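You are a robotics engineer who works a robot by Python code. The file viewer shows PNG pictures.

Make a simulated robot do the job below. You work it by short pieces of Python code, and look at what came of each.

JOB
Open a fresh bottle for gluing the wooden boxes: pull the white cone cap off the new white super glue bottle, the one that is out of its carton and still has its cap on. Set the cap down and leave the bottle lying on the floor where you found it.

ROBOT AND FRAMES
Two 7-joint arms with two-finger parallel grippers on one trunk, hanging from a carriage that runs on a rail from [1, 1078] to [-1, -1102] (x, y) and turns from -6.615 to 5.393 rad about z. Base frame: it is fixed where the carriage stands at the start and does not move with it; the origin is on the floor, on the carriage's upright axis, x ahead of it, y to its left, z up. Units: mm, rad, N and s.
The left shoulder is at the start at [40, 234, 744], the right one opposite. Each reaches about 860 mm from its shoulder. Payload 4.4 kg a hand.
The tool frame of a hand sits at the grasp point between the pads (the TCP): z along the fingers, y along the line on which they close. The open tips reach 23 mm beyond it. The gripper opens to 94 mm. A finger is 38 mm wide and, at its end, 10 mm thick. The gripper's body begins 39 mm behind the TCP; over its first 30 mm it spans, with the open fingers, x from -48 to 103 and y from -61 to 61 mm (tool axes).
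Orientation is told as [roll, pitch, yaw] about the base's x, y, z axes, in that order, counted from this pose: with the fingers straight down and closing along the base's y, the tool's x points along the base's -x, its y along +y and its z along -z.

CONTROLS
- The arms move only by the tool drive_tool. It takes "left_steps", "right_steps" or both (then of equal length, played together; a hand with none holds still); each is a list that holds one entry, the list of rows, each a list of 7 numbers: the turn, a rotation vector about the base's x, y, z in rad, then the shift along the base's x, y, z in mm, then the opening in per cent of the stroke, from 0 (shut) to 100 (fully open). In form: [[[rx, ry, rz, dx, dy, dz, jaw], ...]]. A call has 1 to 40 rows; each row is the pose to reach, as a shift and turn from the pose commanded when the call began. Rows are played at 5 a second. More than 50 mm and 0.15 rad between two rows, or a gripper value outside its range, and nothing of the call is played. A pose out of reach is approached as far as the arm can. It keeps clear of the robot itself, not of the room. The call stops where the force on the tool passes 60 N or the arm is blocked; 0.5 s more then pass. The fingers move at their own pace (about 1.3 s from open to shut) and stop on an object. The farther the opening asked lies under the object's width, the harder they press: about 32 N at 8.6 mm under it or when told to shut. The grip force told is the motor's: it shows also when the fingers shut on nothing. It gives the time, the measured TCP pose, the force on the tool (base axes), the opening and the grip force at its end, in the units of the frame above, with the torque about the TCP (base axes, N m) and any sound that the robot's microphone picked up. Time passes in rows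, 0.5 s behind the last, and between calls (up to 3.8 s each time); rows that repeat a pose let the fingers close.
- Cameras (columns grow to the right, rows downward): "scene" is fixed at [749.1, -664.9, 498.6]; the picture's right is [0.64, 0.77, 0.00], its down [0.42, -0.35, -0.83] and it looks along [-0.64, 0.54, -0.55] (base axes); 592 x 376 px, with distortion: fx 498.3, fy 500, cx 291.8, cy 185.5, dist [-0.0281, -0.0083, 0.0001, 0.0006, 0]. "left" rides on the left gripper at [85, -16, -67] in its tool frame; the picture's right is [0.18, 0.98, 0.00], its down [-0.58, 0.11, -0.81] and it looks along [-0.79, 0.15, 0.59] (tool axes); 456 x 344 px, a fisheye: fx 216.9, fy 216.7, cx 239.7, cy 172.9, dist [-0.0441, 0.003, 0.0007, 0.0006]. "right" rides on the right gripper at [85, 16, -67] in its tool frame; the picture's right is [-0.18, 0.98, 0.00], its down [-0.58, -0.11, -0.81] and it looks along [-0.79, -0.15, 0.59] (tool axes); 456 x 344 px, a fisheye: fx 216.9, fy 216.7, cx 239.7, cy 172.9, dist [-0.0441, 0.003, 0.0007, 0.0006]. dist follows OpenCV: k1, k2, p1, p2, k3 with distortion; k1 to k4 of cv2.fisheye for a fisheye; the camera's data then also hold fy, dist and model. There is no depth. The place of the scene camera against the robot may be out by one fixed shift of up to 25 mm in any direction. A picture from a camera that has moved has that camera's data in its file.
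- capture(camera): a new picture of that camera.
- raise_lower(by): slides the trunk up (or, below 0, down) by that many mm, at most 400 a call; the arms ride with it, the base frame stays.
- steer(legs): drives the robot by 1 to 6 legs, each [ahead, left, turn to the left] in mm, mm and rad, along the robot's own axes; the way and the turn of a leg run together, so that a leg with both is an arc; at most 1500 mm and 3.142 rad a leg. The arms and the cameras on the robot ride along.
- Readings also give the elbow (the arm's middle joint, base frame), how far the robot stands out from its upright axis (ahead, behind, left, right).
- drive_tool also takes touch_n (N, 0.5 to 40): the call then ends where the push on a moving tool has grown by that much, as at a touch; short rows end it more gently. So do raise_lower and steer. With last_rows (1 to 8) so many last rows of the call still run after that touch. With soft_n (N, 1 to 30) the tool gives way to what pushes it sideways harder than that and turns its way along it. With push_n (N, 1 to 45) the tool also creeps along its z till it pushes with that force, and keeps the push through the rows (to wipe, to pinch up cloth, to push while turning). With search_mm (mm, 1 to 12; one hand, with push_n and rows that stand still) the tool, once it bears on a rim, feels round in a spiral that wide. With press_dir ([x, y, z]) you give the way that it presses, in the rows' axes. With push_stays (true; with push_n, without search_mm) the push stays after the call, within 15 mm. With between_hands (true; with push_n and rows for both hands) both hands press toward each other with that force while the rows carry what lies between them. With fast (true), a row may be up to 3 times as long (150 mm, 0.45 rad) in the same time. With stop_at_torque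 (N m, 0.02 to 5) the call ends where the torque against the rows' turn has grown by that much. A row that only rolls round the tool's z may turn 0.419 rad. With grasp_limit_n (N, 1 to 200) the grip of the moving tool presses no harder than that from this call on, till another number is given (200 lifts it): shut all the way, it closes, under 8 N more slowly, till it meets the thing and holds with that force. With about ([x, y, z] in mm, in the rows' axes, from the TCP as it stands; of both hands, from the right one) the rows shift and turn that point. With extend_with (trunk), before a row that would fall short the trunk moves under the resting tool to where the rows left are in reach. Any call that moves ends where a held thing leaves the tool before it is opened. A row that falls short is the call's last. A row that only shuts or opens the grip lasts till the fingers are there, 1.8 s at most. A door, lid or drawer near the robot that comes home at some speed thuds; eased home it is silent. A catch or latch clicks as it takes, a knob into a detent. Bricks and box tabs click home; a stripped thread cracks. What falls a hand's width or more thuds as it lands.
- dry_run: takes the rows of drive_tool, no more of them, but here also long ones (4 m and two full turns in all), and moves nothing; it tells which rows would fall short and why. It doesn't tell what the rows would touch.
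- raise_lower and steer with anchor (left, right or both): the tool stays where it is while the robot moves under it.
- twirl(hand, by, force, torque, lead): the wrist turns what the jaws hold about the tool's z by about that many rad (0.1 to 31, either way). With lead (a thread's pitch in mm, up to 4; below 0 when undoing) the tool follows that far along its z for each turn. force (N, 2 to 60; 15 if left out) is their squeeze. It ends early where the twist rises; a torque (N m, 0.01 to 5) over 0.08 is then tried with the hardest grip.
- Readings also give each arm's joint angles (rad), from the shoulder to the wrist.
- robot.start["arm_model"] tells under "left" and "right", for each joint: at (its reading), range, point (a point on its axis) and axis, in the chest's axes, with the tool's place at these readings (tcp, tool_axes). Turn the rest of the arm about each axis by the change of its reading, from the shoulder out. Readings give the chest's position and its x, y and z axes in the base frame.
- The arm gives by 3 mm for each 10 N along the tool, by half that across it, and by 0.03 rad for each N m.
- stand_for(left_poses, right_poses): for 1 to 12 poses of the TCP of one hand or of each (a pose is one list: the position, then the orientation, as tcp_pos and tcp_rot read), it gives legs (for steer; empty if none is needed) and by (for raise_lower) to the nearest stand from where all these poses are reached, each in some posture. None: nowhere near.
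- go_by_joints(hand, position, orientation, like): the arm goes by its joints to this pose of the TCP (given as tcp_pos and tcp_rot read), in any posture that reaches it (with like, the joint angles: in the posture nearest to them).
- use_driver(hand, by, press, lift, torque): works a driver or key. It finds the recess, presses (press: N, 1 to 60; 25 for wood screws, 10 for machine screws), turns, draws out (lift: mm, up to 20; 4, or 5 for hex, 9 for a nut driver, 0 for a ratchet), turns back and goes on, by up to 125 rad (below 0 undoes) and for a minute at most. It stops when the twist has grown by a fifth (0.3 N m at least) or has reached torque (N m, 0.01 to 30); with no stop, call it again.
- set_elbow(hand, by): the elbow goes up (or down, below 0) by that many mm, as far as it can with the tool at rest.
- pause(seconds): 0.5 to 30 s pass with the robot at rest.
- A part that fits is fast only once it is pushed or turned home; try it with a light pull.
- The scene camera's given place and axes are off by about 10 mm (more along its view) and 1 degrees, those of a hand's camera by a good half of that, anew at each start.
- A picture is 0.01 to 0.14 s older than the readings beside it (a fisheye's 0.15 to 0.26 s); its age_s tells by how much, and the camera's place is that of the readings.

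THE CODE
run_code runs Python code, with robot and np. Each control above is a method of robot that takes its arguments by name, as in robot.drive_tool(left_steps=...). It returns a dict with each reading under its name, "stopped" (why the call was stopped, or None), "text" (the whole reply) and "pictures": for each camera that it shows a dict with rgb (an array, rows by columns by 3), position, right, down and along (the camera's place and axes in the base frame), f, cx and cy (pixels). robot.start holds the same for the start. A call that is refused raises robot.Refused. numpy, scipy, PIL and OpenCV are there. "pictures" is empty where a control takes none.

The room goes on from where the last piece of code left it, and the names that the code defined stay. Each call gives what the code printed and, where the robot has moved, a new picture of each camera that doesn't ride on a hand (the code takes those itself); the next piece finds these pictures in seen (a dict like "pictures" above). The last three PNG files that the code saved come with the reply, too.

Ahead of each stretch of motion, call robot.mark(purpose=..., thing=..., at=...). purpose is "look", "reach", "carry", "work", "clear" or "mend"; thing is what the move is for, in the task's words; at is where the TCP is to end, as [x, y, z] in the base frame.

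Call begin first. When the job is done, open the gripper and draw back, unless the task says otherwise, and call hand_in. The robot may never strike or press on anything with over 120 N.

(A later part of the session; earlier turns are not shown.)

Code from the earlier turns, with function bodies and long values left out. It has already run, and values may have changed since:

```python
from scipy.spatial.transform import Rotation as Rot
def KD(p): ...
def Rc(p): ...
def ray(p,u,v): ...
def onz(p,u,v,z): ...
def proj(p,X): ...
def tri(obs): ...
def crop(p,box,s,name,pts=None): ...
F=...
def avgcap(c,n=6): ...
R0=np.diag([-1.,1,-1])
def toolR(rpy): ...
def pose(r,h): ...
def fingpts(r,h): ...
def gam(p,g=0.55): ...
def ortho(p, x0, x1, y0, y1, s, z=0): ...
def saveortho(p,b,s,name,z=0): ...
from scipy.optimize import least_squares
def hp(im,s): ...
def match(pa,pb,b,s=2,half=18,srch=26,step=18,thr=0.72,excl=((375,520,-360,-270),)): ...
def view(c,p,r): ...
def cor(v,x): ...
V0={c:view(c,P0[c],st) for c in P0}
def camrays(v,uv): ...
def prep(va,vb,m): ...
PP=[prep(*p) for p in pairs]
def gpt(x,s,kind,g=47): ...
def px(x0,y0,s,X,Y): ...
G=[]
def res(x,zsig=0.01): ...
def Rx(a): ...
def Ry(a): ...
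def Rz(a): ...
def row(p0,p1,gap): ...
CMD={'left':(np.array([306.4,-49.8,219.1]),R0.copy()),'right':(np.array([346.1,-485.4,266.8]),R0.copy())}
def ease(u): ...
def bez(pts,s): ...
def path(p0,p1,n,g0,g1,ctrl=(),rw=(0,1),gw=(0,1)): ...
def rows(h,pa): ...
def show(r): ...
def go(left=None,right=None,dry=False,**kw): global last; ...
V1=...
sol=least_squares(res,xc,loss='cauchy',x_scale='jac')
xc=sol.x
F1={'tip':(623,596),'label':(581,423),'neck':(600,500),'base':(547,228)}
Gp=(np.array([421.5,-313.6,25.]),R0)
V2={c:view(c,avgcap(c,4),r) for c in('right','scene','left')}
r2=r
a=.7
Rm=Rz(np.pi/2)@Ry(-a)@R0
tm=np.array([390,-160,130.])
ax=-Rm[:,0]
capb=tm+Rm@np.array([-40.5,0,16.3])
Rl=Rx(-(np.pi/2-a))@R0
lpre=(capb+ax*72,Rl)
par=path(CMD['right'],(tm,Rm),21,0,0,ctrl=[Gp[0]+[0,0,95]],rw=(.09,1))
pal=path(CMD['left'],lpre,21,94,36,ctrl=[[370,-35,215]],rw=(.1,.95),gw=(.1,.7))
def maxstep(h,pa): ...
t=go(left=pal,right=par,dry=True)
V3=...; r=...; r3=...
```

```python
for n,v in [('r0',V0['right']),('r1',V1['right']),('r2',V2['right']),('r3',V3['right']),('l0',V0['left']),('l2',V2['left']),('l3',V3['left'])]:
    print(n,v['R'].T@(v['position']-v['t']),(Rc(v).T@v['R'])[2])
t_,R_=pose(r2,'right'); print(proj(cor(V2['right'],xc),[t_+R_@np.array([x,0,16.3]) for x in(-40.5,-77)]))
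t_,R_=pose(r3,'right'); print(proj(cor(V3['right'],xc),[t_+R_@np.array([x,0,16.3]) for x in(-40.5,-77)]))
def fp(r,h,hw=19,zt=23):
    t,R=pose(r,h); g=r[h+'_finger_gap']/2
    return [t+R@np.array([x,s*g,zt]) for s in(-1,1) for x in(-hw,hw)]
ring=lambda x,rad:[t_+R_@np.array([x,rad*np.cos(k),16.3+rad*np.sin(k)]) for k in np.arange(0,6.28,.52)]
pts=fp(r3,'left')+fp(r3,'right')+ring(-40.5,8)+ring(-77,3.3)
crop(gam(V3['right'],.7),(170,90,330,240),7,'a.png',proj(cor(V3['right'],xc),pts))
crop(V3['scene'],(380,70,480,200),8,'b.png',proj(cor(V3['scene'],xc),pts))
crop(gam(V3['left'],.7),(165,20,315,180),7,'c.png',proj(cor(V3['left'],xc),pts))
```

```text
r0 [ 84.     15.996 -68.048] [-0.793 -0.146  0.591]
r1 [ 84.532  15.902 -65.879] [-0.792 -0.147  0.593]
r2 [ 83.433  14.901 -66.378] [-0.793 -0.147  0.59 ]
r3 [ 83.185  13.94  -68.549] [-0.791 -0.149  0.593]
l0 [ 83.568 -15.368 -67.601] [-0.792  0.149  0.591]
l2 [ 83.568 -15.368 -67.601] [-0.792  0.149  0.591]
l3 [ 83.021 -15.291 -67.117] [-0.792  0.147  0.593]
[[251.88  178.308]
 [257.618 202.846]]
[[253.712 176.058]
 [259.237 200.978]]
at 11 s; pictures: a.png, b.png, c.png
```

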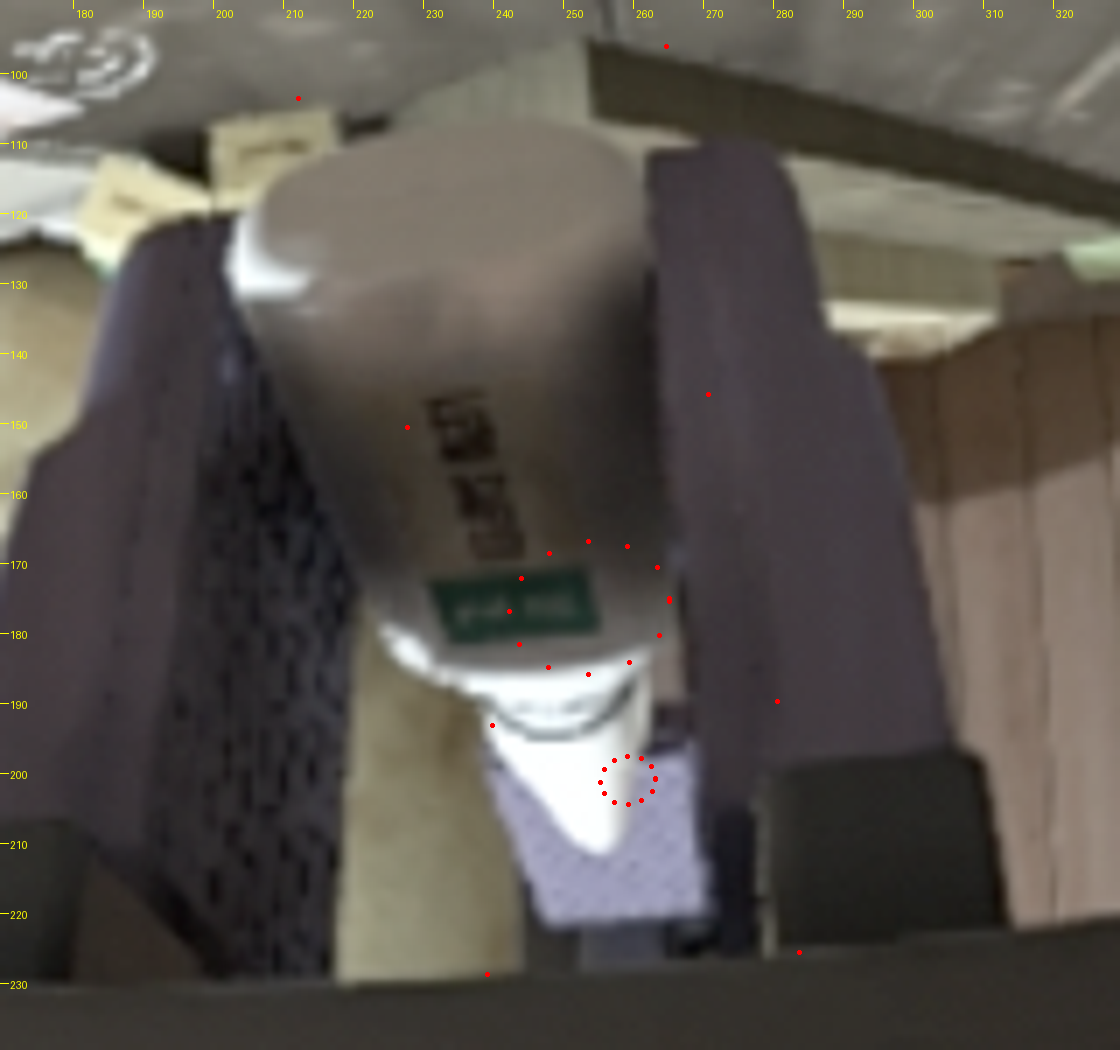

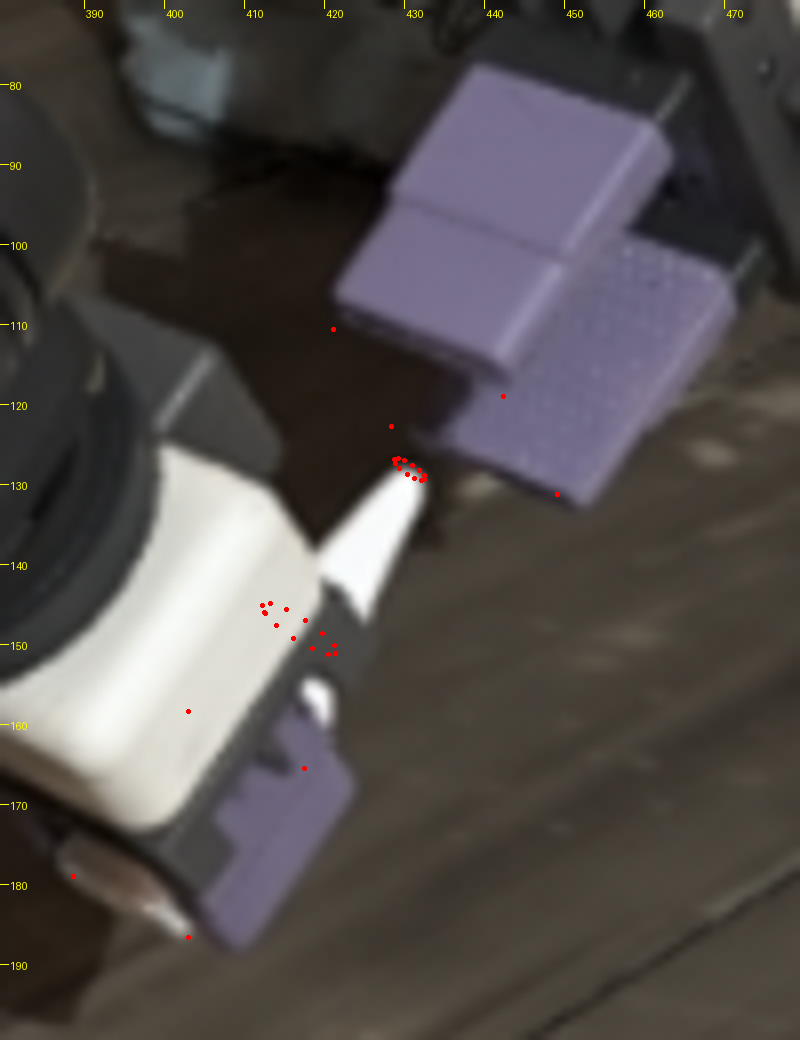

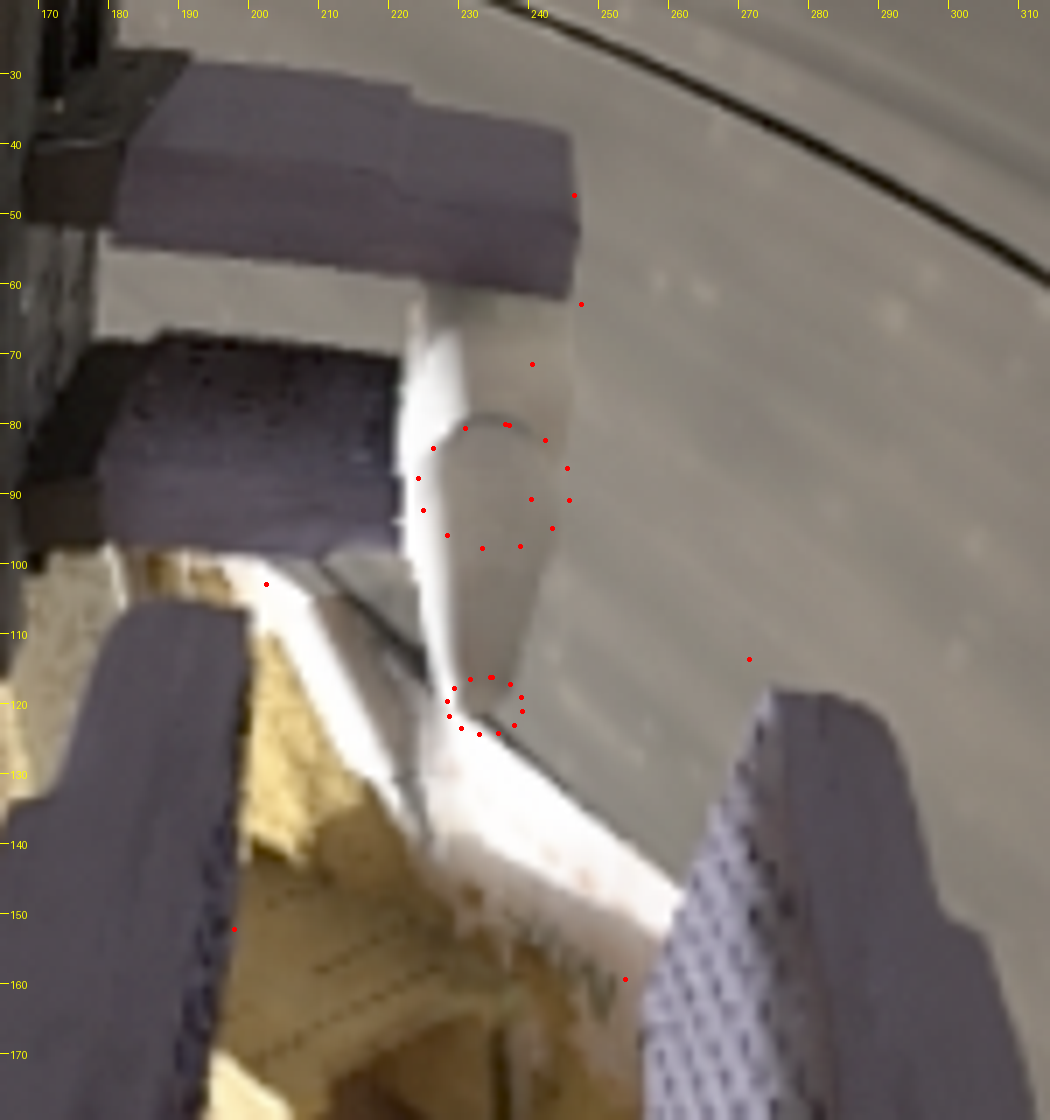

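```python
MOUNT={}
for h,vs in(('left',[V0['left'],V3['left']]),('right',[V0['right'],V1['right'],V2['right'],V3['right']])):
    MOUNT[h]=(np.array([85,-16 if h=='left' else 16,-67.]),Rot.from_matrix([v['R'].T@Rc(v) for v in vs]).mean().as_matrix())
HP={'l0':V0['left'],'l3':V3['left'],'r0':V0['right'],'r1':V1['right'],'r2':V2['right'],'r3':V3['right']}
names={'scene':6,'left':6,'right':6,'geo':7,'tip':3,'lab':3,'capb':4,**{k:6 for k in HP}}
def unpack(y):
    d={};i=0
    for k,n in names.items(): d[k]=y[i:i+n]; i+=n
    return d
def hpose(d,k): v=HP[k]; return v['t']+d[k][:3],Rot.from_rotvec(d[k][3:]).as_matrix()@v['R']
def camv(d,k):
    if k=='s': q=dict(V0['scene']); pos,R=q['position'],Rc(q); e=d['scene']
    else:
        q=dict(HP[k]); t,Rt=hpose(d,k); m=MOUNT[q['cam']]; pos,R=t+Rt@m[0],Rt@m[1]; e=d[q['cam']]
    q['position']=pos+R@e[:3]; q['right'],q['down'],q['along']=(R@Rot.from_rotvec(e[3:]).as_matrix()).T
    return q
FP=[(a,b,pp[2],pp[3]) for (a,b),pp in zip([('s','l0'),('s','r0'),('l0','r0'),('r1','s'),('r1','l0'),('r1','r0')],PP)]
for k in('r2','l3','r3'):
    for kb,vb in(('s',V0['scene']),('l0',V0['left'])):
        m=match(HP[k],vb,(150,680,-560,200),excl=((375,520,-350,-280),),thr=.78); print(k,kb,len(m))
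        if len(m)>5: pp=prep(HP[k],vb,m); FP.append((k,kb,pp[2],pp[3]))
OB=[]
for (v,_,s,k,g,uv),key in zip(G,[('l0','l0')]*8+[('r0','r0')]*8+[('s','r0')]*6+[('r1','r1')]*3): OB.append((*key,s,k,g,uv))
for s,k,X,Y in [(-1,'near',356,435),(1,'near',726,491),(1,'far',633,692)]: OB.append(('l3','l3',s,k,17.8,px(130,20,5,X,Y)))
for s,k,X,Y in [(1,'far',586,507),(-1,'far',513,391),(1,'near',412,436)]: OB.append(('s','l3',s,k,17.8,px(380,70,8,X,Y)))
OB.append(('l3','r3',1,'far',13.85,px(165,20,7,573,301)))
OB.append(('r3','r3',1,'near',13.85,px(170,90,7,645,149)))
OB+=[('r3','r3',0,'tip',0,px(170,90,7,596,834)),('l3','r3',0,'tip',0,px(165,20,7,486,690)),('s','r3',0,'tip',0,px(380,70,8,409,471)),('s','r2',0,'tip',0,px(280,210,8,750,882)),('l0','r2',0,'tip',0,px(20,55,8,548,574)),
     ('r2','r2',0,'lab',0,px(130,60,5,569,583)),('s','r2',0,'lab',0,px(280,210,8,491,632))]
RING=[('r3','r3',px(170,90,7,X,Y)) for X,Y in[(487,709),(515,733),(550,741),(590,734),(625,709),(643,680)]]+[('l3','r3',px(165,20,7,X,Y)) for X,Y in[(442,441),(462,421),(490,414),(520,421),(540,438)]]+[('s','r2',px(280,210,8,X,Y)) for X,Y in[(558,770),(575,735),(612,715)]]
def gp(d,s,k,g):
    hw,zt,sx,sz,y1,y2,dg=d['geo']
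    if k in('tip','lab'): return d[k]
    g=g+dg
    return np.array({'near':[hw,s*g,zt],'far':[-hw,s*g,zt],'s1':[sx,s*y1,sz],'s2':[sx,s*y2,sz],'b1':[-sx,s*y1,sz],'b2':[-sx,s*y2,sz]}[k])
def res2(y):
    d=unpack(y); C={k:camv(d,k) for k in['s',*HP]}; H={k:hpose(d,k) for k in HP}; r=[]
    for a,b,ra,rb in FP:
        Xs=[]
        for k,rr in((a,ra),(b,rb)):
            q=C[k]; dd=rr@Rc(q).T; Xs.append(q['position']+dd*((-q['position'][2])/dd[:,2])[:,None])
        e=(Xs[0]-Xs[1])[:,:2]/1.0; n2=(e**2).sum(1,keepdims=True)+1e-9
        r.append((e*np.sqrt(np.log1p(n2)/n2)).ravel())
    for c,h,s,k,g,uv in OB: t,R=H[h]; r.append((proj(C[c],t+R@gp(d,s,k,g))[0]-uv)/0.7)
    for c,h,uv in RING:
        t,R=H[h]; o=R.T@(C[c]['position']-t); dd=R.T@ray(C[c],*uv); X=o+dd*(d['capb'][0]-o[0])/dd[0]
        r.append([(np.linalg.norm(X[1:]-d['capb'][1:3])-d['capb'][3])/.7])
    r+=[d['scene'][:3]/15,d['scene'][3:]/.015]
    for h in('left','right'): r+=[d[h][:3]/4,d[h][3:]/.008]
    for k in HP: r+=[d[k][:3]/1.0,d[k][3:]/.003]
    r.append([(d['geo'][0]-19)/1,(d['geo'][1]-22.5)/1,d['geo'][6]/.5])
    return np.concatenate(r)
y0=np.zeros(sum(names.values())); d=unpack(y0); y0[:18]=xc[:18]; d['geo'][:]=[18.5,22,25.5,-49.5,22,40,0]; d['tip'][:]=[-77,0,16]; d['lab'][:]=[-15,0,7]; d['capb'][:]=[-40.5,0,16,7.5]
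sol=least_squares(res2,y0,x_scale='jac',max_nfev=60); d=unpack(sol.x); ysol=sol.x
for k,v in d.items(): print(k,v)
C={k:camv(d,k) for k in['s',*HP]}; H={k:hpose(d,k) for k in HP}
print([ (c,h,k,np.round(np.linalg.norm(proj(C[c],H[h][0]+H[h][1]@gp(d,s,k,g))[0]-uv),1).item()) for c,h,s,k,g,uv in OB])
for k in('tip','capb'):
    X=H['r3'][0]+H['r3'][1]@d[k][:3]; print(k,'in left tool',H['l3'][1].T@(X-H['l3'][0]))
```

```text
r2 s 60
r2 l0 38
l3 s 123
l3 l0 80
r3 s 131
r3 l0 136
scene [ 12.86    5.461 -12.828   0.002  -0.014   0.011]
left [ 3.319 -0.995  3.128 -0.002  0.01  -0.006]
right [ 0.82  -2.659  1.383 -0.005 -0.004 -0.007]
geo [ 18.246  22.584  25.67  -49.429  21.984  40.011   1.132]
tip [-73.282  -0.004  16.073]
lab [-12.838   0.216   6.004]
capb [-37.132  -0.12   15.891   8.29 ]
l0 [-0.516  0.294  0.299 -0.001  0.    -0.001]
l3 [ 0.368 -0.004 -0.728 -0.002  0.002 -0.001]
r0 [ 0.907  1.223 -1.198  0.001 -0.001  0.003]
r1 [-0.462 -0.586  1.643  0.001  0.     0.002]
r2 [-0.588 -0.253 -1.276 -0.     0.     0.002]
r3 [ 0.209 -0.679  0.176 -0.002  0.004 -0.007]
[('l0', 'l0', 'near', 0.5), ('l0', 'l0', 'far', 0.3), ('l0', 'l0', 'near', 1.0), ('l0', 'l0', 'far', 1.2), ('l0', 'l0', 's2', 0.1), ('l0', 'l0', 's1', 0.2), ('l0', 'l0', 's1', 0.3), ('l0', 'l0', 's2', 0.6), ('r0', 'r0', 'near', 0.7), ('r0', 'r0', 'far', 0.6), ('r0', 'r0', 'near', 0.9), ('r0', 'r0', 'far', 0.3), ('r0', 'r0', 's2', 0.4), ('r0', 'r0', 's1', 0.5), ('r0', 'r0', 's1', 0.2), ('r0', 'r0', 's2', 0.4), ('s', 'r0', 'far', 0.5), ('s', 'r0', 'far', 0.6), ('s', 'r0', 'near', 1.6), ('s', 'r0', 'b2', 0.7), ('s', 'r0', 'b1', 0.7), ('s', 'r0', 'b2', 1.5), ('r1', 'r1', 'near', 0.2), ('r1', 'r1', 'far', 0.9), ('r1', 'r1', 'near', 0.1), ('l3', 'l3', 'near', 0.3), ('l3', 'l3', 'near', 0.4), ('l3', 'l3', 'far', 3.2), ('s',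 'l3', 'far', 2.5), ('s', 'l3', 'far', 0.2), ('s', 'l3', 'near', 1.0), ('l3', 'r3', 'far', 0.2), ('r3', 'r3', 'near', 0.1), ('r3', 'r3', 'tip', 1.2), ('l3', 'r3', 'tip', 1.4), ('s', 'r3', 'tip', 1.7), ('s', 'r2', 'tip', 0.7), ('l0', 'r2', 'tip', 1.1), ('r2', 'r2', 'lab', 0.0), ('s', 'r2', 'lab', 0.0)]
tip in left tool [-0.542 -0.043 39.169]
capb in left tool [-0.418 -0.147 75.318]
at 11 s; pictures: none, as the robot has not moved
```

```python
lg=(lpre[0]-ax*50.7,Rl)
robot.mark(purpose='reach',thing='white cone cap',at=lg[0].tolist())
r=go(left=path(CMD['left'],lg,6,36,28),touch_n=5); r4=r
V4={c:view(c,avgcap(c,4),r) for c in('right','scene','left')}
def camnow(r,h,dt=np.zeros(3)):
    q=dict(V0[h]); t,Rt=pose(r,h); t=t+dt; m=MOUNT[h]; pos,R=t+Rt@m[0],Rt@m[1]; e=d[h]
    q['position']=pos+R@e[:3]; q['right'],q['down'],q['along']=(R@Rot.from_rotvec(e[3:]).as_matrix()).T
    return q
tl,RL=pose(r,'left')
pts=[tl+RL@np.array([rad*np.cos(k),rad*np.sin(k),z]) for z,rad in((24.6,8.2),(-11.5,3.3)) for k in np.arange(0,6.28,.52)]
crop(gam(V4['right'],.7),(190,130,310,240),8,'a.png')
crop(V4['scene'],(380,70,480,200),8,'b.png')
crop(gam(V4['left'],.7),(165,50,315,220),7,'c.png',proj(camnow(r,'left'),pts))
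```

```text
stopped None t 13.8
left [389.6, -103.7, 157.7] [-0.872, -0.001, 0.001] [0.6, 0.2, -0.4] [-0.01, 0.02, -0.02] 29.6 0.1 [119.3, 157.8, 386.9]
right [389.8, -159.6, 129.4] [-0.001, -0.701, 1.572] [0.2, 0.1, -0.4] [0.0, 0.01, 0.02] 27.7 18.3 [130.6, -384.2, 411.5]
at 14 s; pictures: scene, a.png, b.png, c.png
```

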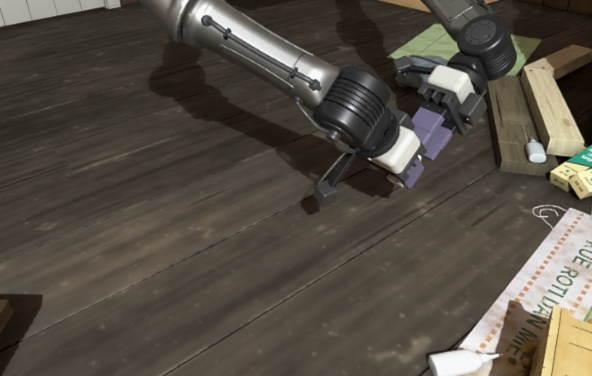

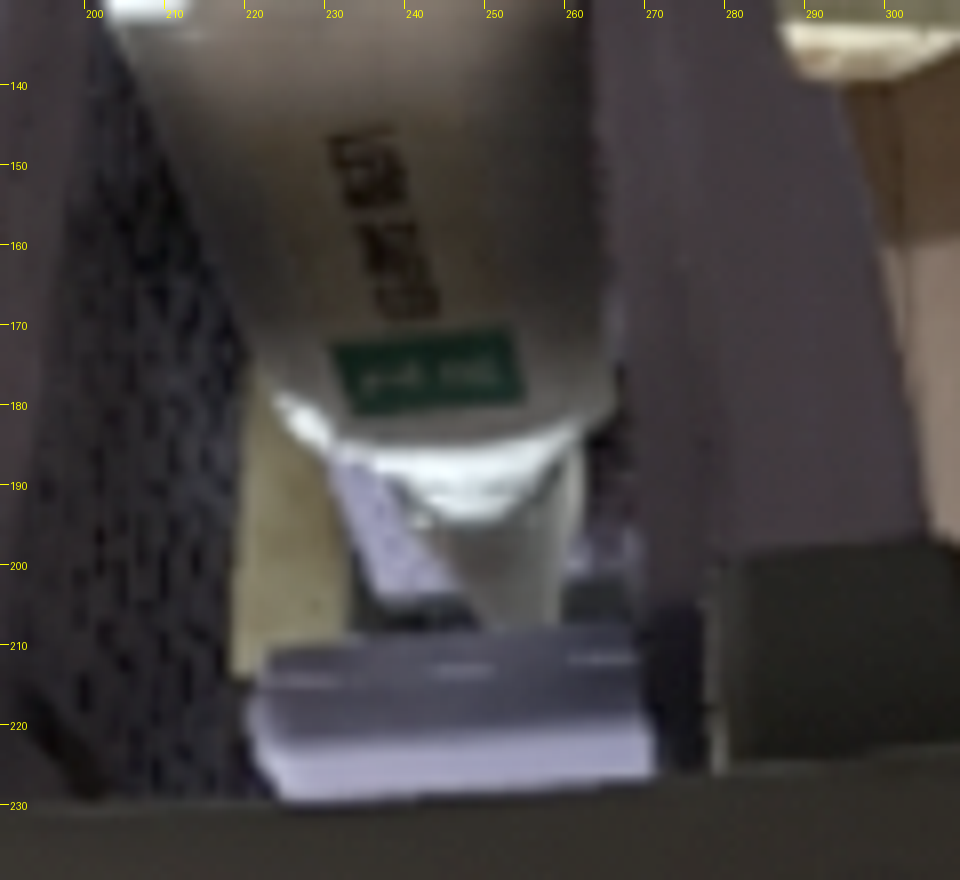

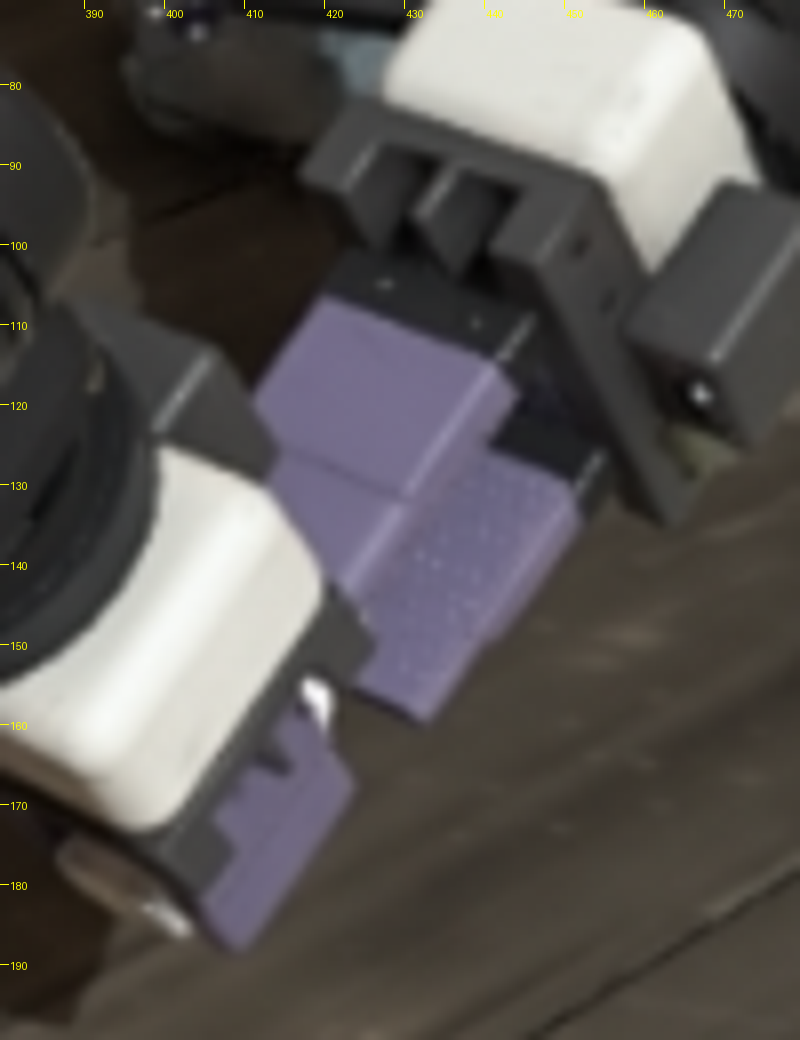

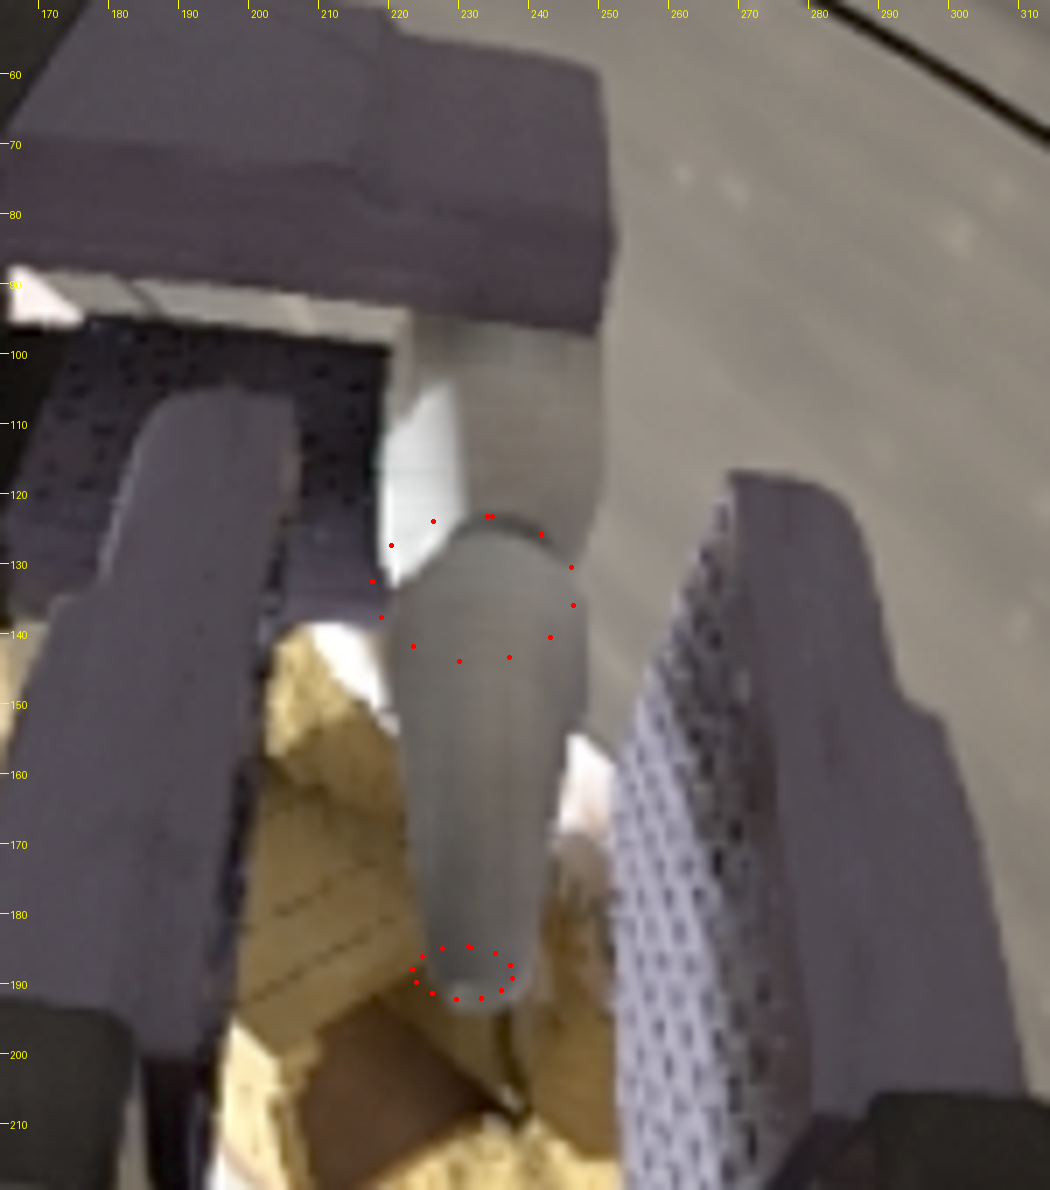

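```python
lg=(lg[0]+Rl[:,1]*0.7,Rl)
robot.mark(purpose='reach',thing='white cone cap',at=lg[0].tolist())
r=go(left=[(lg,0)]*4,grasp_limit_n=28); r5=r
V5={c:view(c,avgcap(c,4),r) for c in('right','left')}
crop(gam(V5['right'],.7),(170,90,330,240),6,'a.png')
crop(gam(V5['left'],.7),(165,50,315,220),6,'c.png')
```

```text
stopped None t 15.6
left [390.0, -102.4, 157.6] [-0.871, -0.001, 0.0] [0.5, -0.4, -0.4] [0.02, 0.02, -0.04] 14.2 23.6 [119.3, 157.8, 386.9]
right [389.8, -159.6, 129.4] [-0.001, -0.701, 1.572] [1.2, 0.6, -1.0] [0.0, -0.03, -0.03] 27.7 18.5 [130.6, -384.2, 411.5]
at 16 s; pictures: scene, a.png, c.png
```

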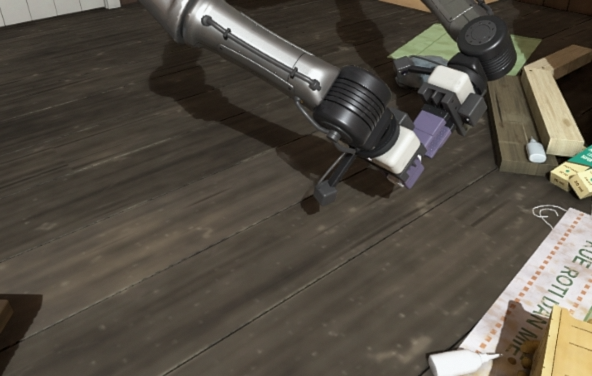

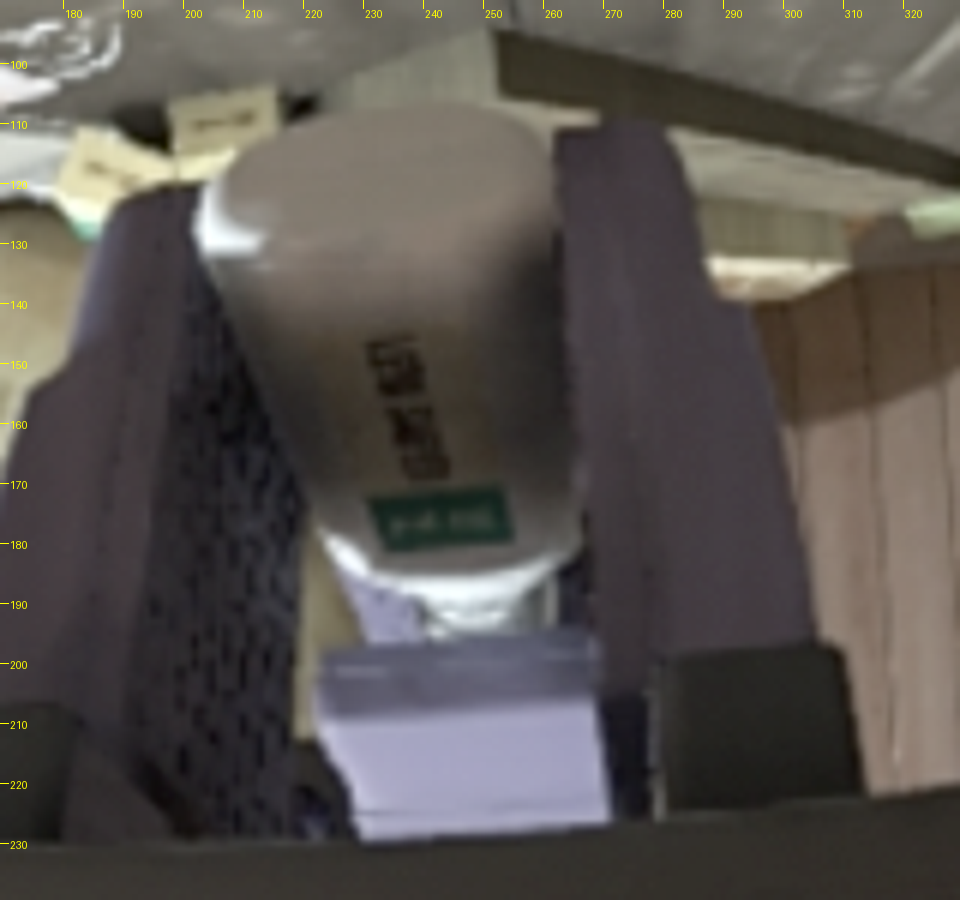

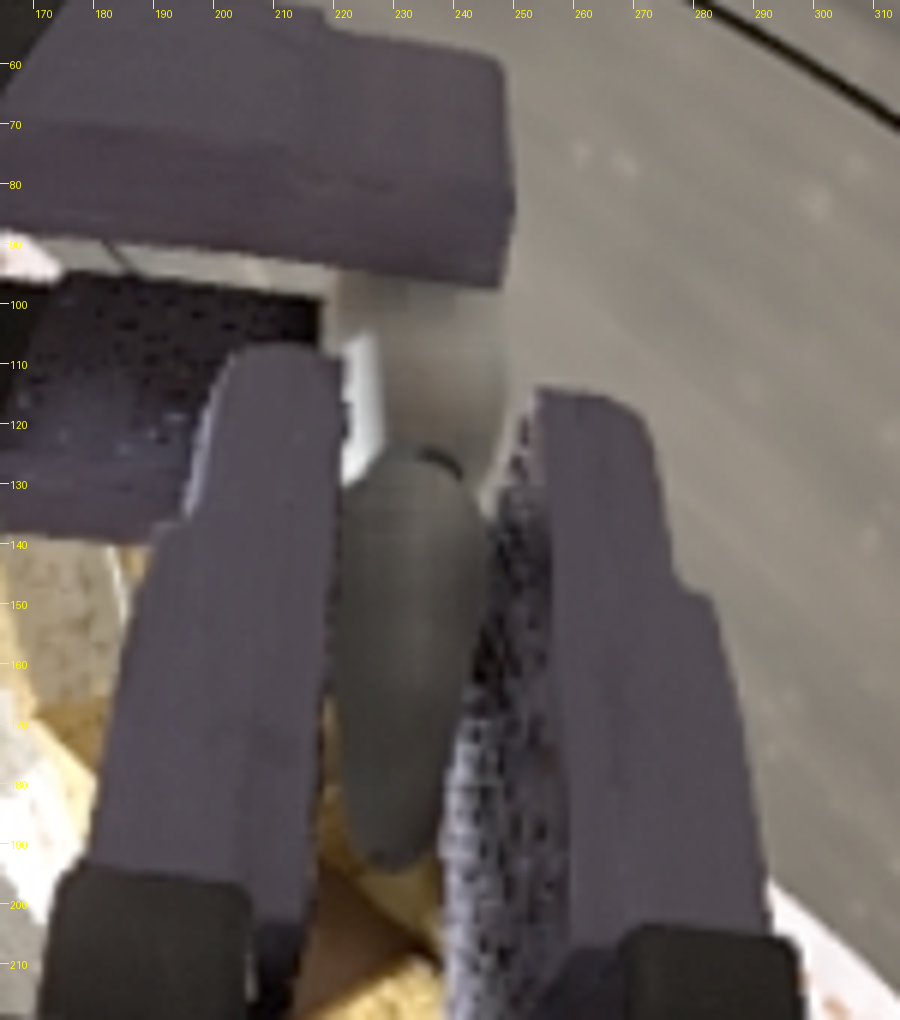

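```python
robot.mark(purpose='work',thing='white cone cap',at=(lg[0]+ax*55).tolist())
r=go(left=[((lg[0]+ax*s,Rl),0) for s in(1,3,5.5,8)]); r6=r
print([l for l in r['text'].split('\n') if 'sound' in l or 'hear' in l or 'click' in l])
V6={c:view(c,avgcap(c,4),r) for c in('right','left')}
crop(gam(V6['right'],.7),(170,90,330,240),6,'a.png')
crop(gam(V6['left'],.7),(165,50,315,220),6,'c.png')
```

```text
stopped None t 16.8
left [390.0, -95.1, 162.0] [-0.871, -0.001, 0.001] [0.5, 0.2, 0.6] [0.04, 0.0, -0.03] 14.2 24.4 [113.7, 162.0, 383.6]
right [389.6, -159.6, 129.2] [-0.001, -0.701, 1.572] [-1.2, -0.2, 0.0] [-0.01, 0.01, -0.04] 27.7 17.9 [130.6, -384.2, 411.5]
['heard: pop']
at 17 s; pictures: scene, a.png, c.png
```

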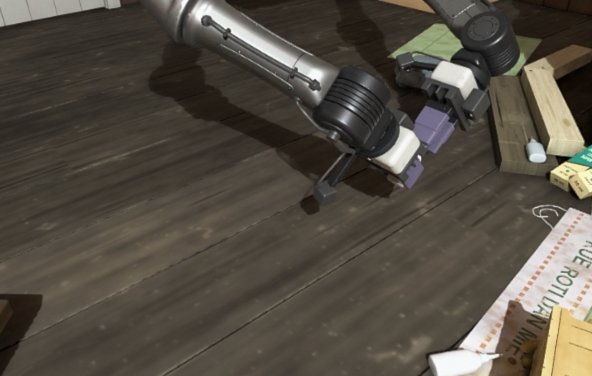

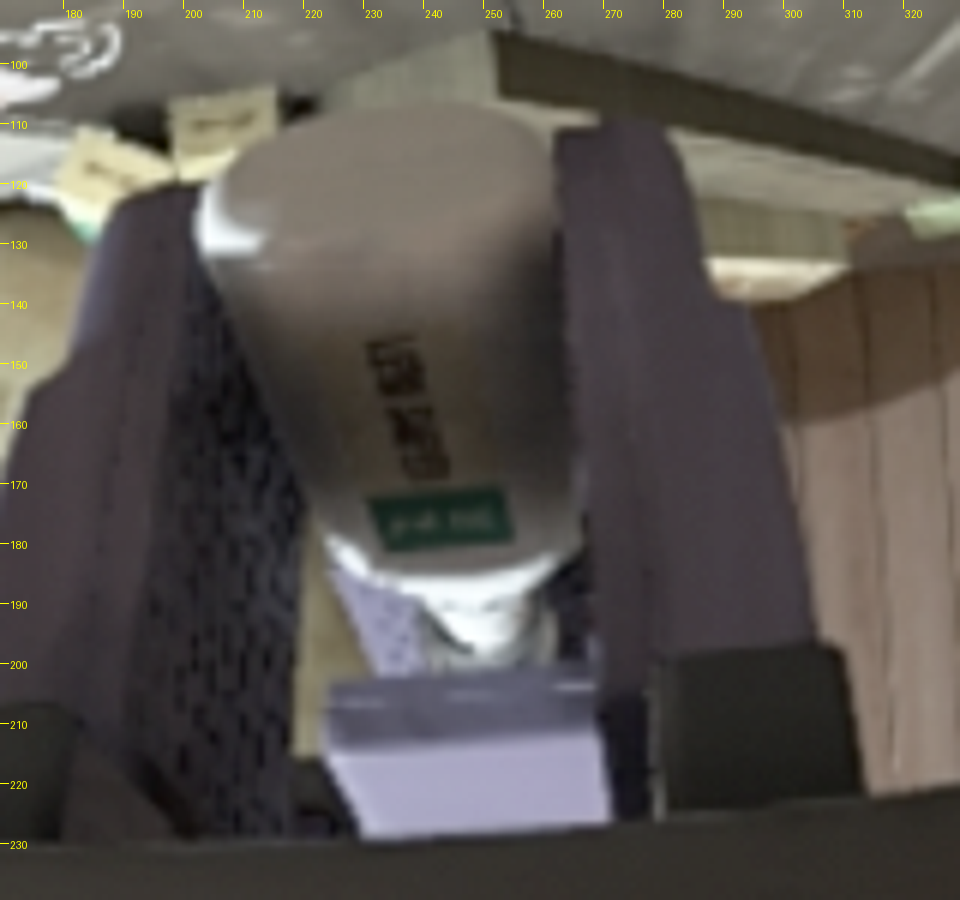

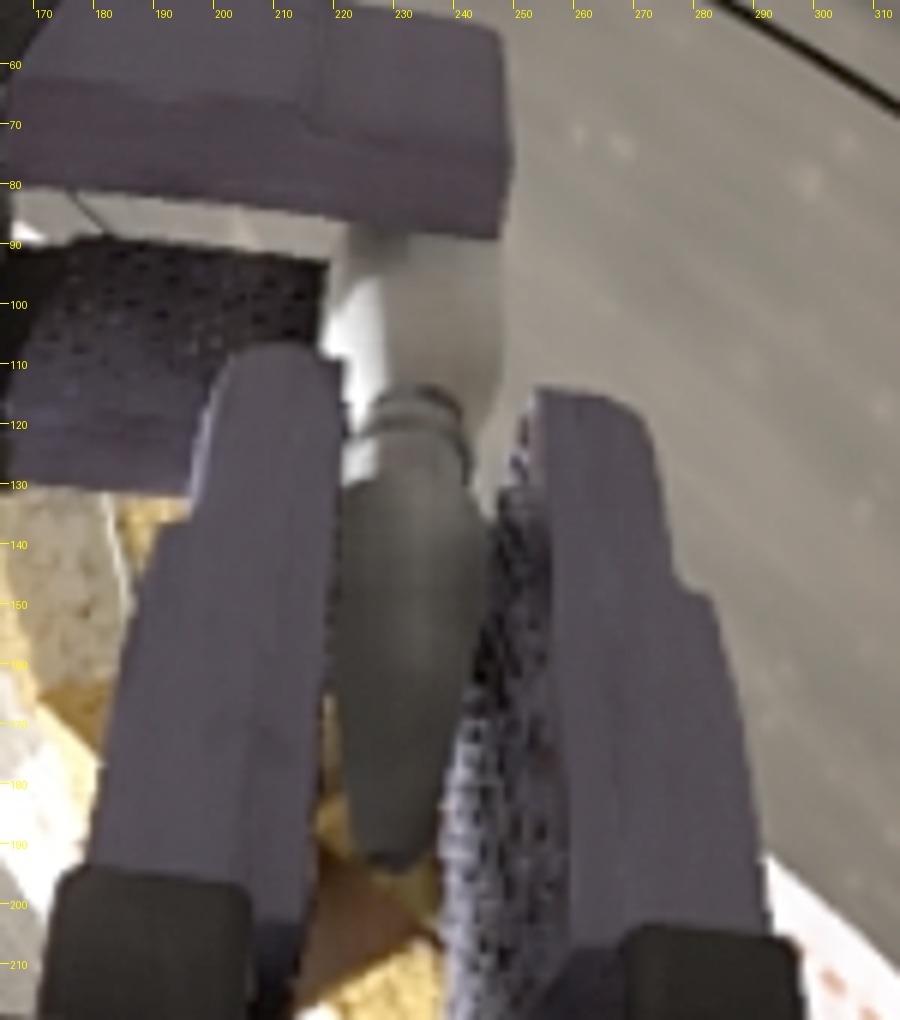

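```python
lo=(lg[0]+ax*55,Rl)
r=go(left=path(CMD['left'],lo,5,0,0)); r7=r
V7={c:view(c,avgcap(c,4),r) for c in('scene','left')}
crop(V7['scene'],(380,70,480,200),7,'b.png')
crop(gam(V7['left'],.7),(165,30,315,220),6,'c.png')
capT=np.array([355,10,24.3])
pal=path(CMD['left'],(capT+[0,0,10],R0),21,0,0,ctrl=[[365,0,175],capT+[0,0,80]],rw=(0,.8))
par=path(CMD['right'],(Gp[0]+[0,0,8],R0),21,0,0,ctrl=[Gp[0]+[0,0,95]],rw=(0,.91))
print(maxstep('right',par),maxstep('left',pal),go(left=pal+[((capT-[0,0,4],R0),0)],right=par+[((Gp[0]-[0,0,2],R0),0)],dry=True))
```

```text
stopped None t 18.1
left [389.4, -60.3, 193.4] [-0.87, -0.001, -0.001] [-0.3, 0.0, -0.2] [0.03, 0.04, 0.01] 14.2 23.9 [100.0, 188.5, 378.3]
right [389.6, -159.4, 129.3] [-0.001, -0.701, 1.572] [1.5, 0.1, 0.0] [-0.02, -0.05, 0.01] 27.7 18.4 [130.6, -384.2, 411.5]
(np.float64(15.720814564584959), 0.13864090050793987) (np.float64(14.06900337785285), 0.08128647275918639) every row is in reach
at 18 s; pictures: scene, b.png, c.png
```

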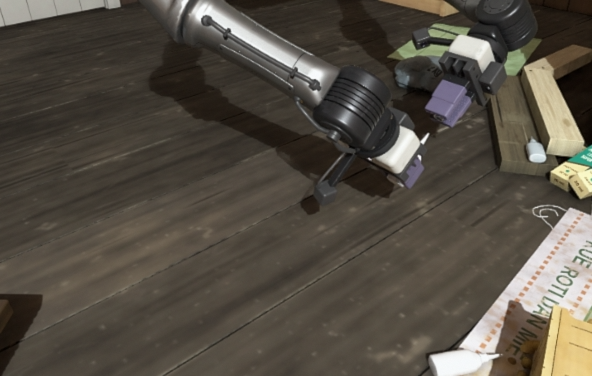

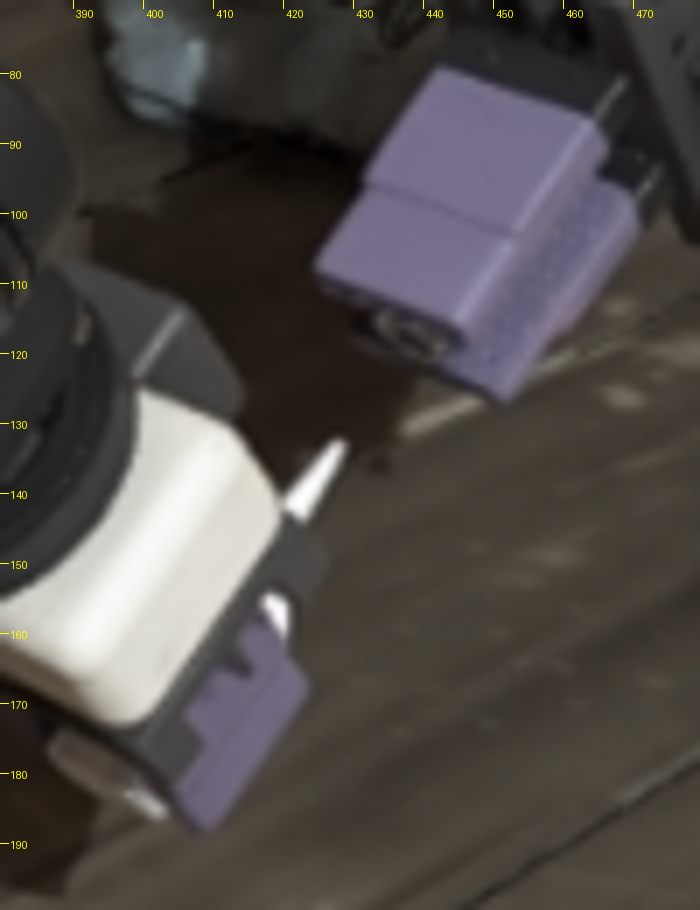

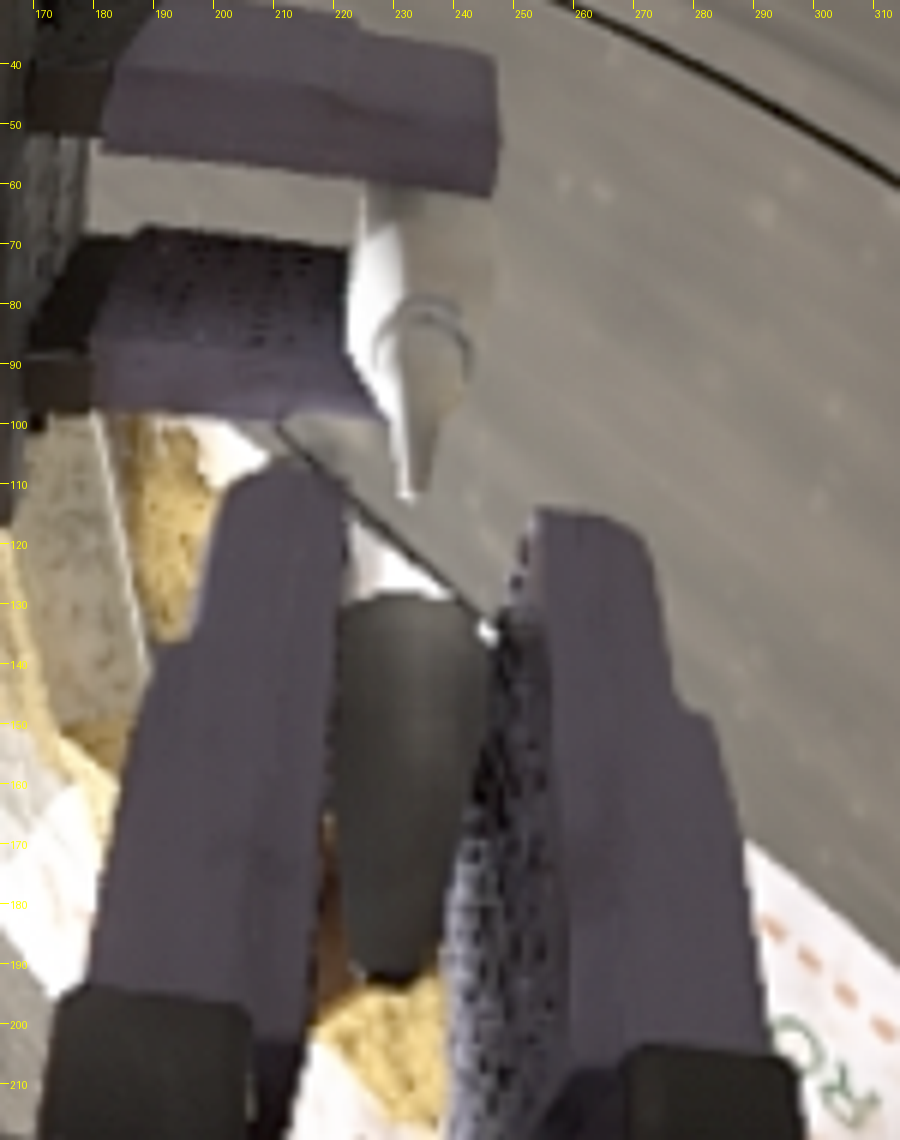

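```python
capT=np.array([355,10,23.3])
robot.mark(purpose='carry',thing='white cone cap',at=capT.tolist())
r=go(left=path(CMD['left'],(capT+[0,0,7],R0),14,0,0,ctrl=[[365,0,175],capT+[0,0,80]],rw=(0,.85)))
if not r['stopped']:
    r=go(left=[((capT+[0,0,z],R0),0) for z in(5,3,1.6,.7,0,-.5)],touch_n=2.5)
r8=r
V8={c:view(c,avgcap(c,4),r) for c in('scene','left','right')}
u,v=proj(C['s'],capT)[0].astype(int)
crop(gam(V8['scene'],.7),(u-45,v-50,u+45,v+40),9,'b.png')
crop(gam(V8['left'],.7),(165,60,315,220),6,'c.png')
crop(gam(V8['right'],.7),(215,45,335,135),8,'a.png')
```

```text
stopped None t 21.3
left [355.5, 10.0, 31.4] [0.0, 0.0, -0.002] [0.2, -0.1, 1.3] [0.01, -0.04, -0.01] 14.2 23.7 [147.8, 160.9, 390.1]
right [389.6, -159.4, 129.3] [-0.001, -0.701, 1.572] [0.0, -0.4, -0.3] [0.02, 0.02, -0.01] 27.7 19.0 [130.6, -384.2, 411.5]
stopped None t 22.7
left [356.0, 9.8, 23.6] [0.0, 0.0, -0.002] [0.2, 0.2, 0.4] [-0.01, 0.01, 0.0] 14.2 23.7 [148.0, 156.1, 394.0]
right [389.9, -159.7, 129.4] [-0.003, -0.701, 1.572] [0.2, -0.6, -0.2] [0.02, 0.0, 0.01] 27.7 18.0 [130.6, -384.2, 411.5]
at 23 s; pictures: scene, b.png, c.png, a.png
```

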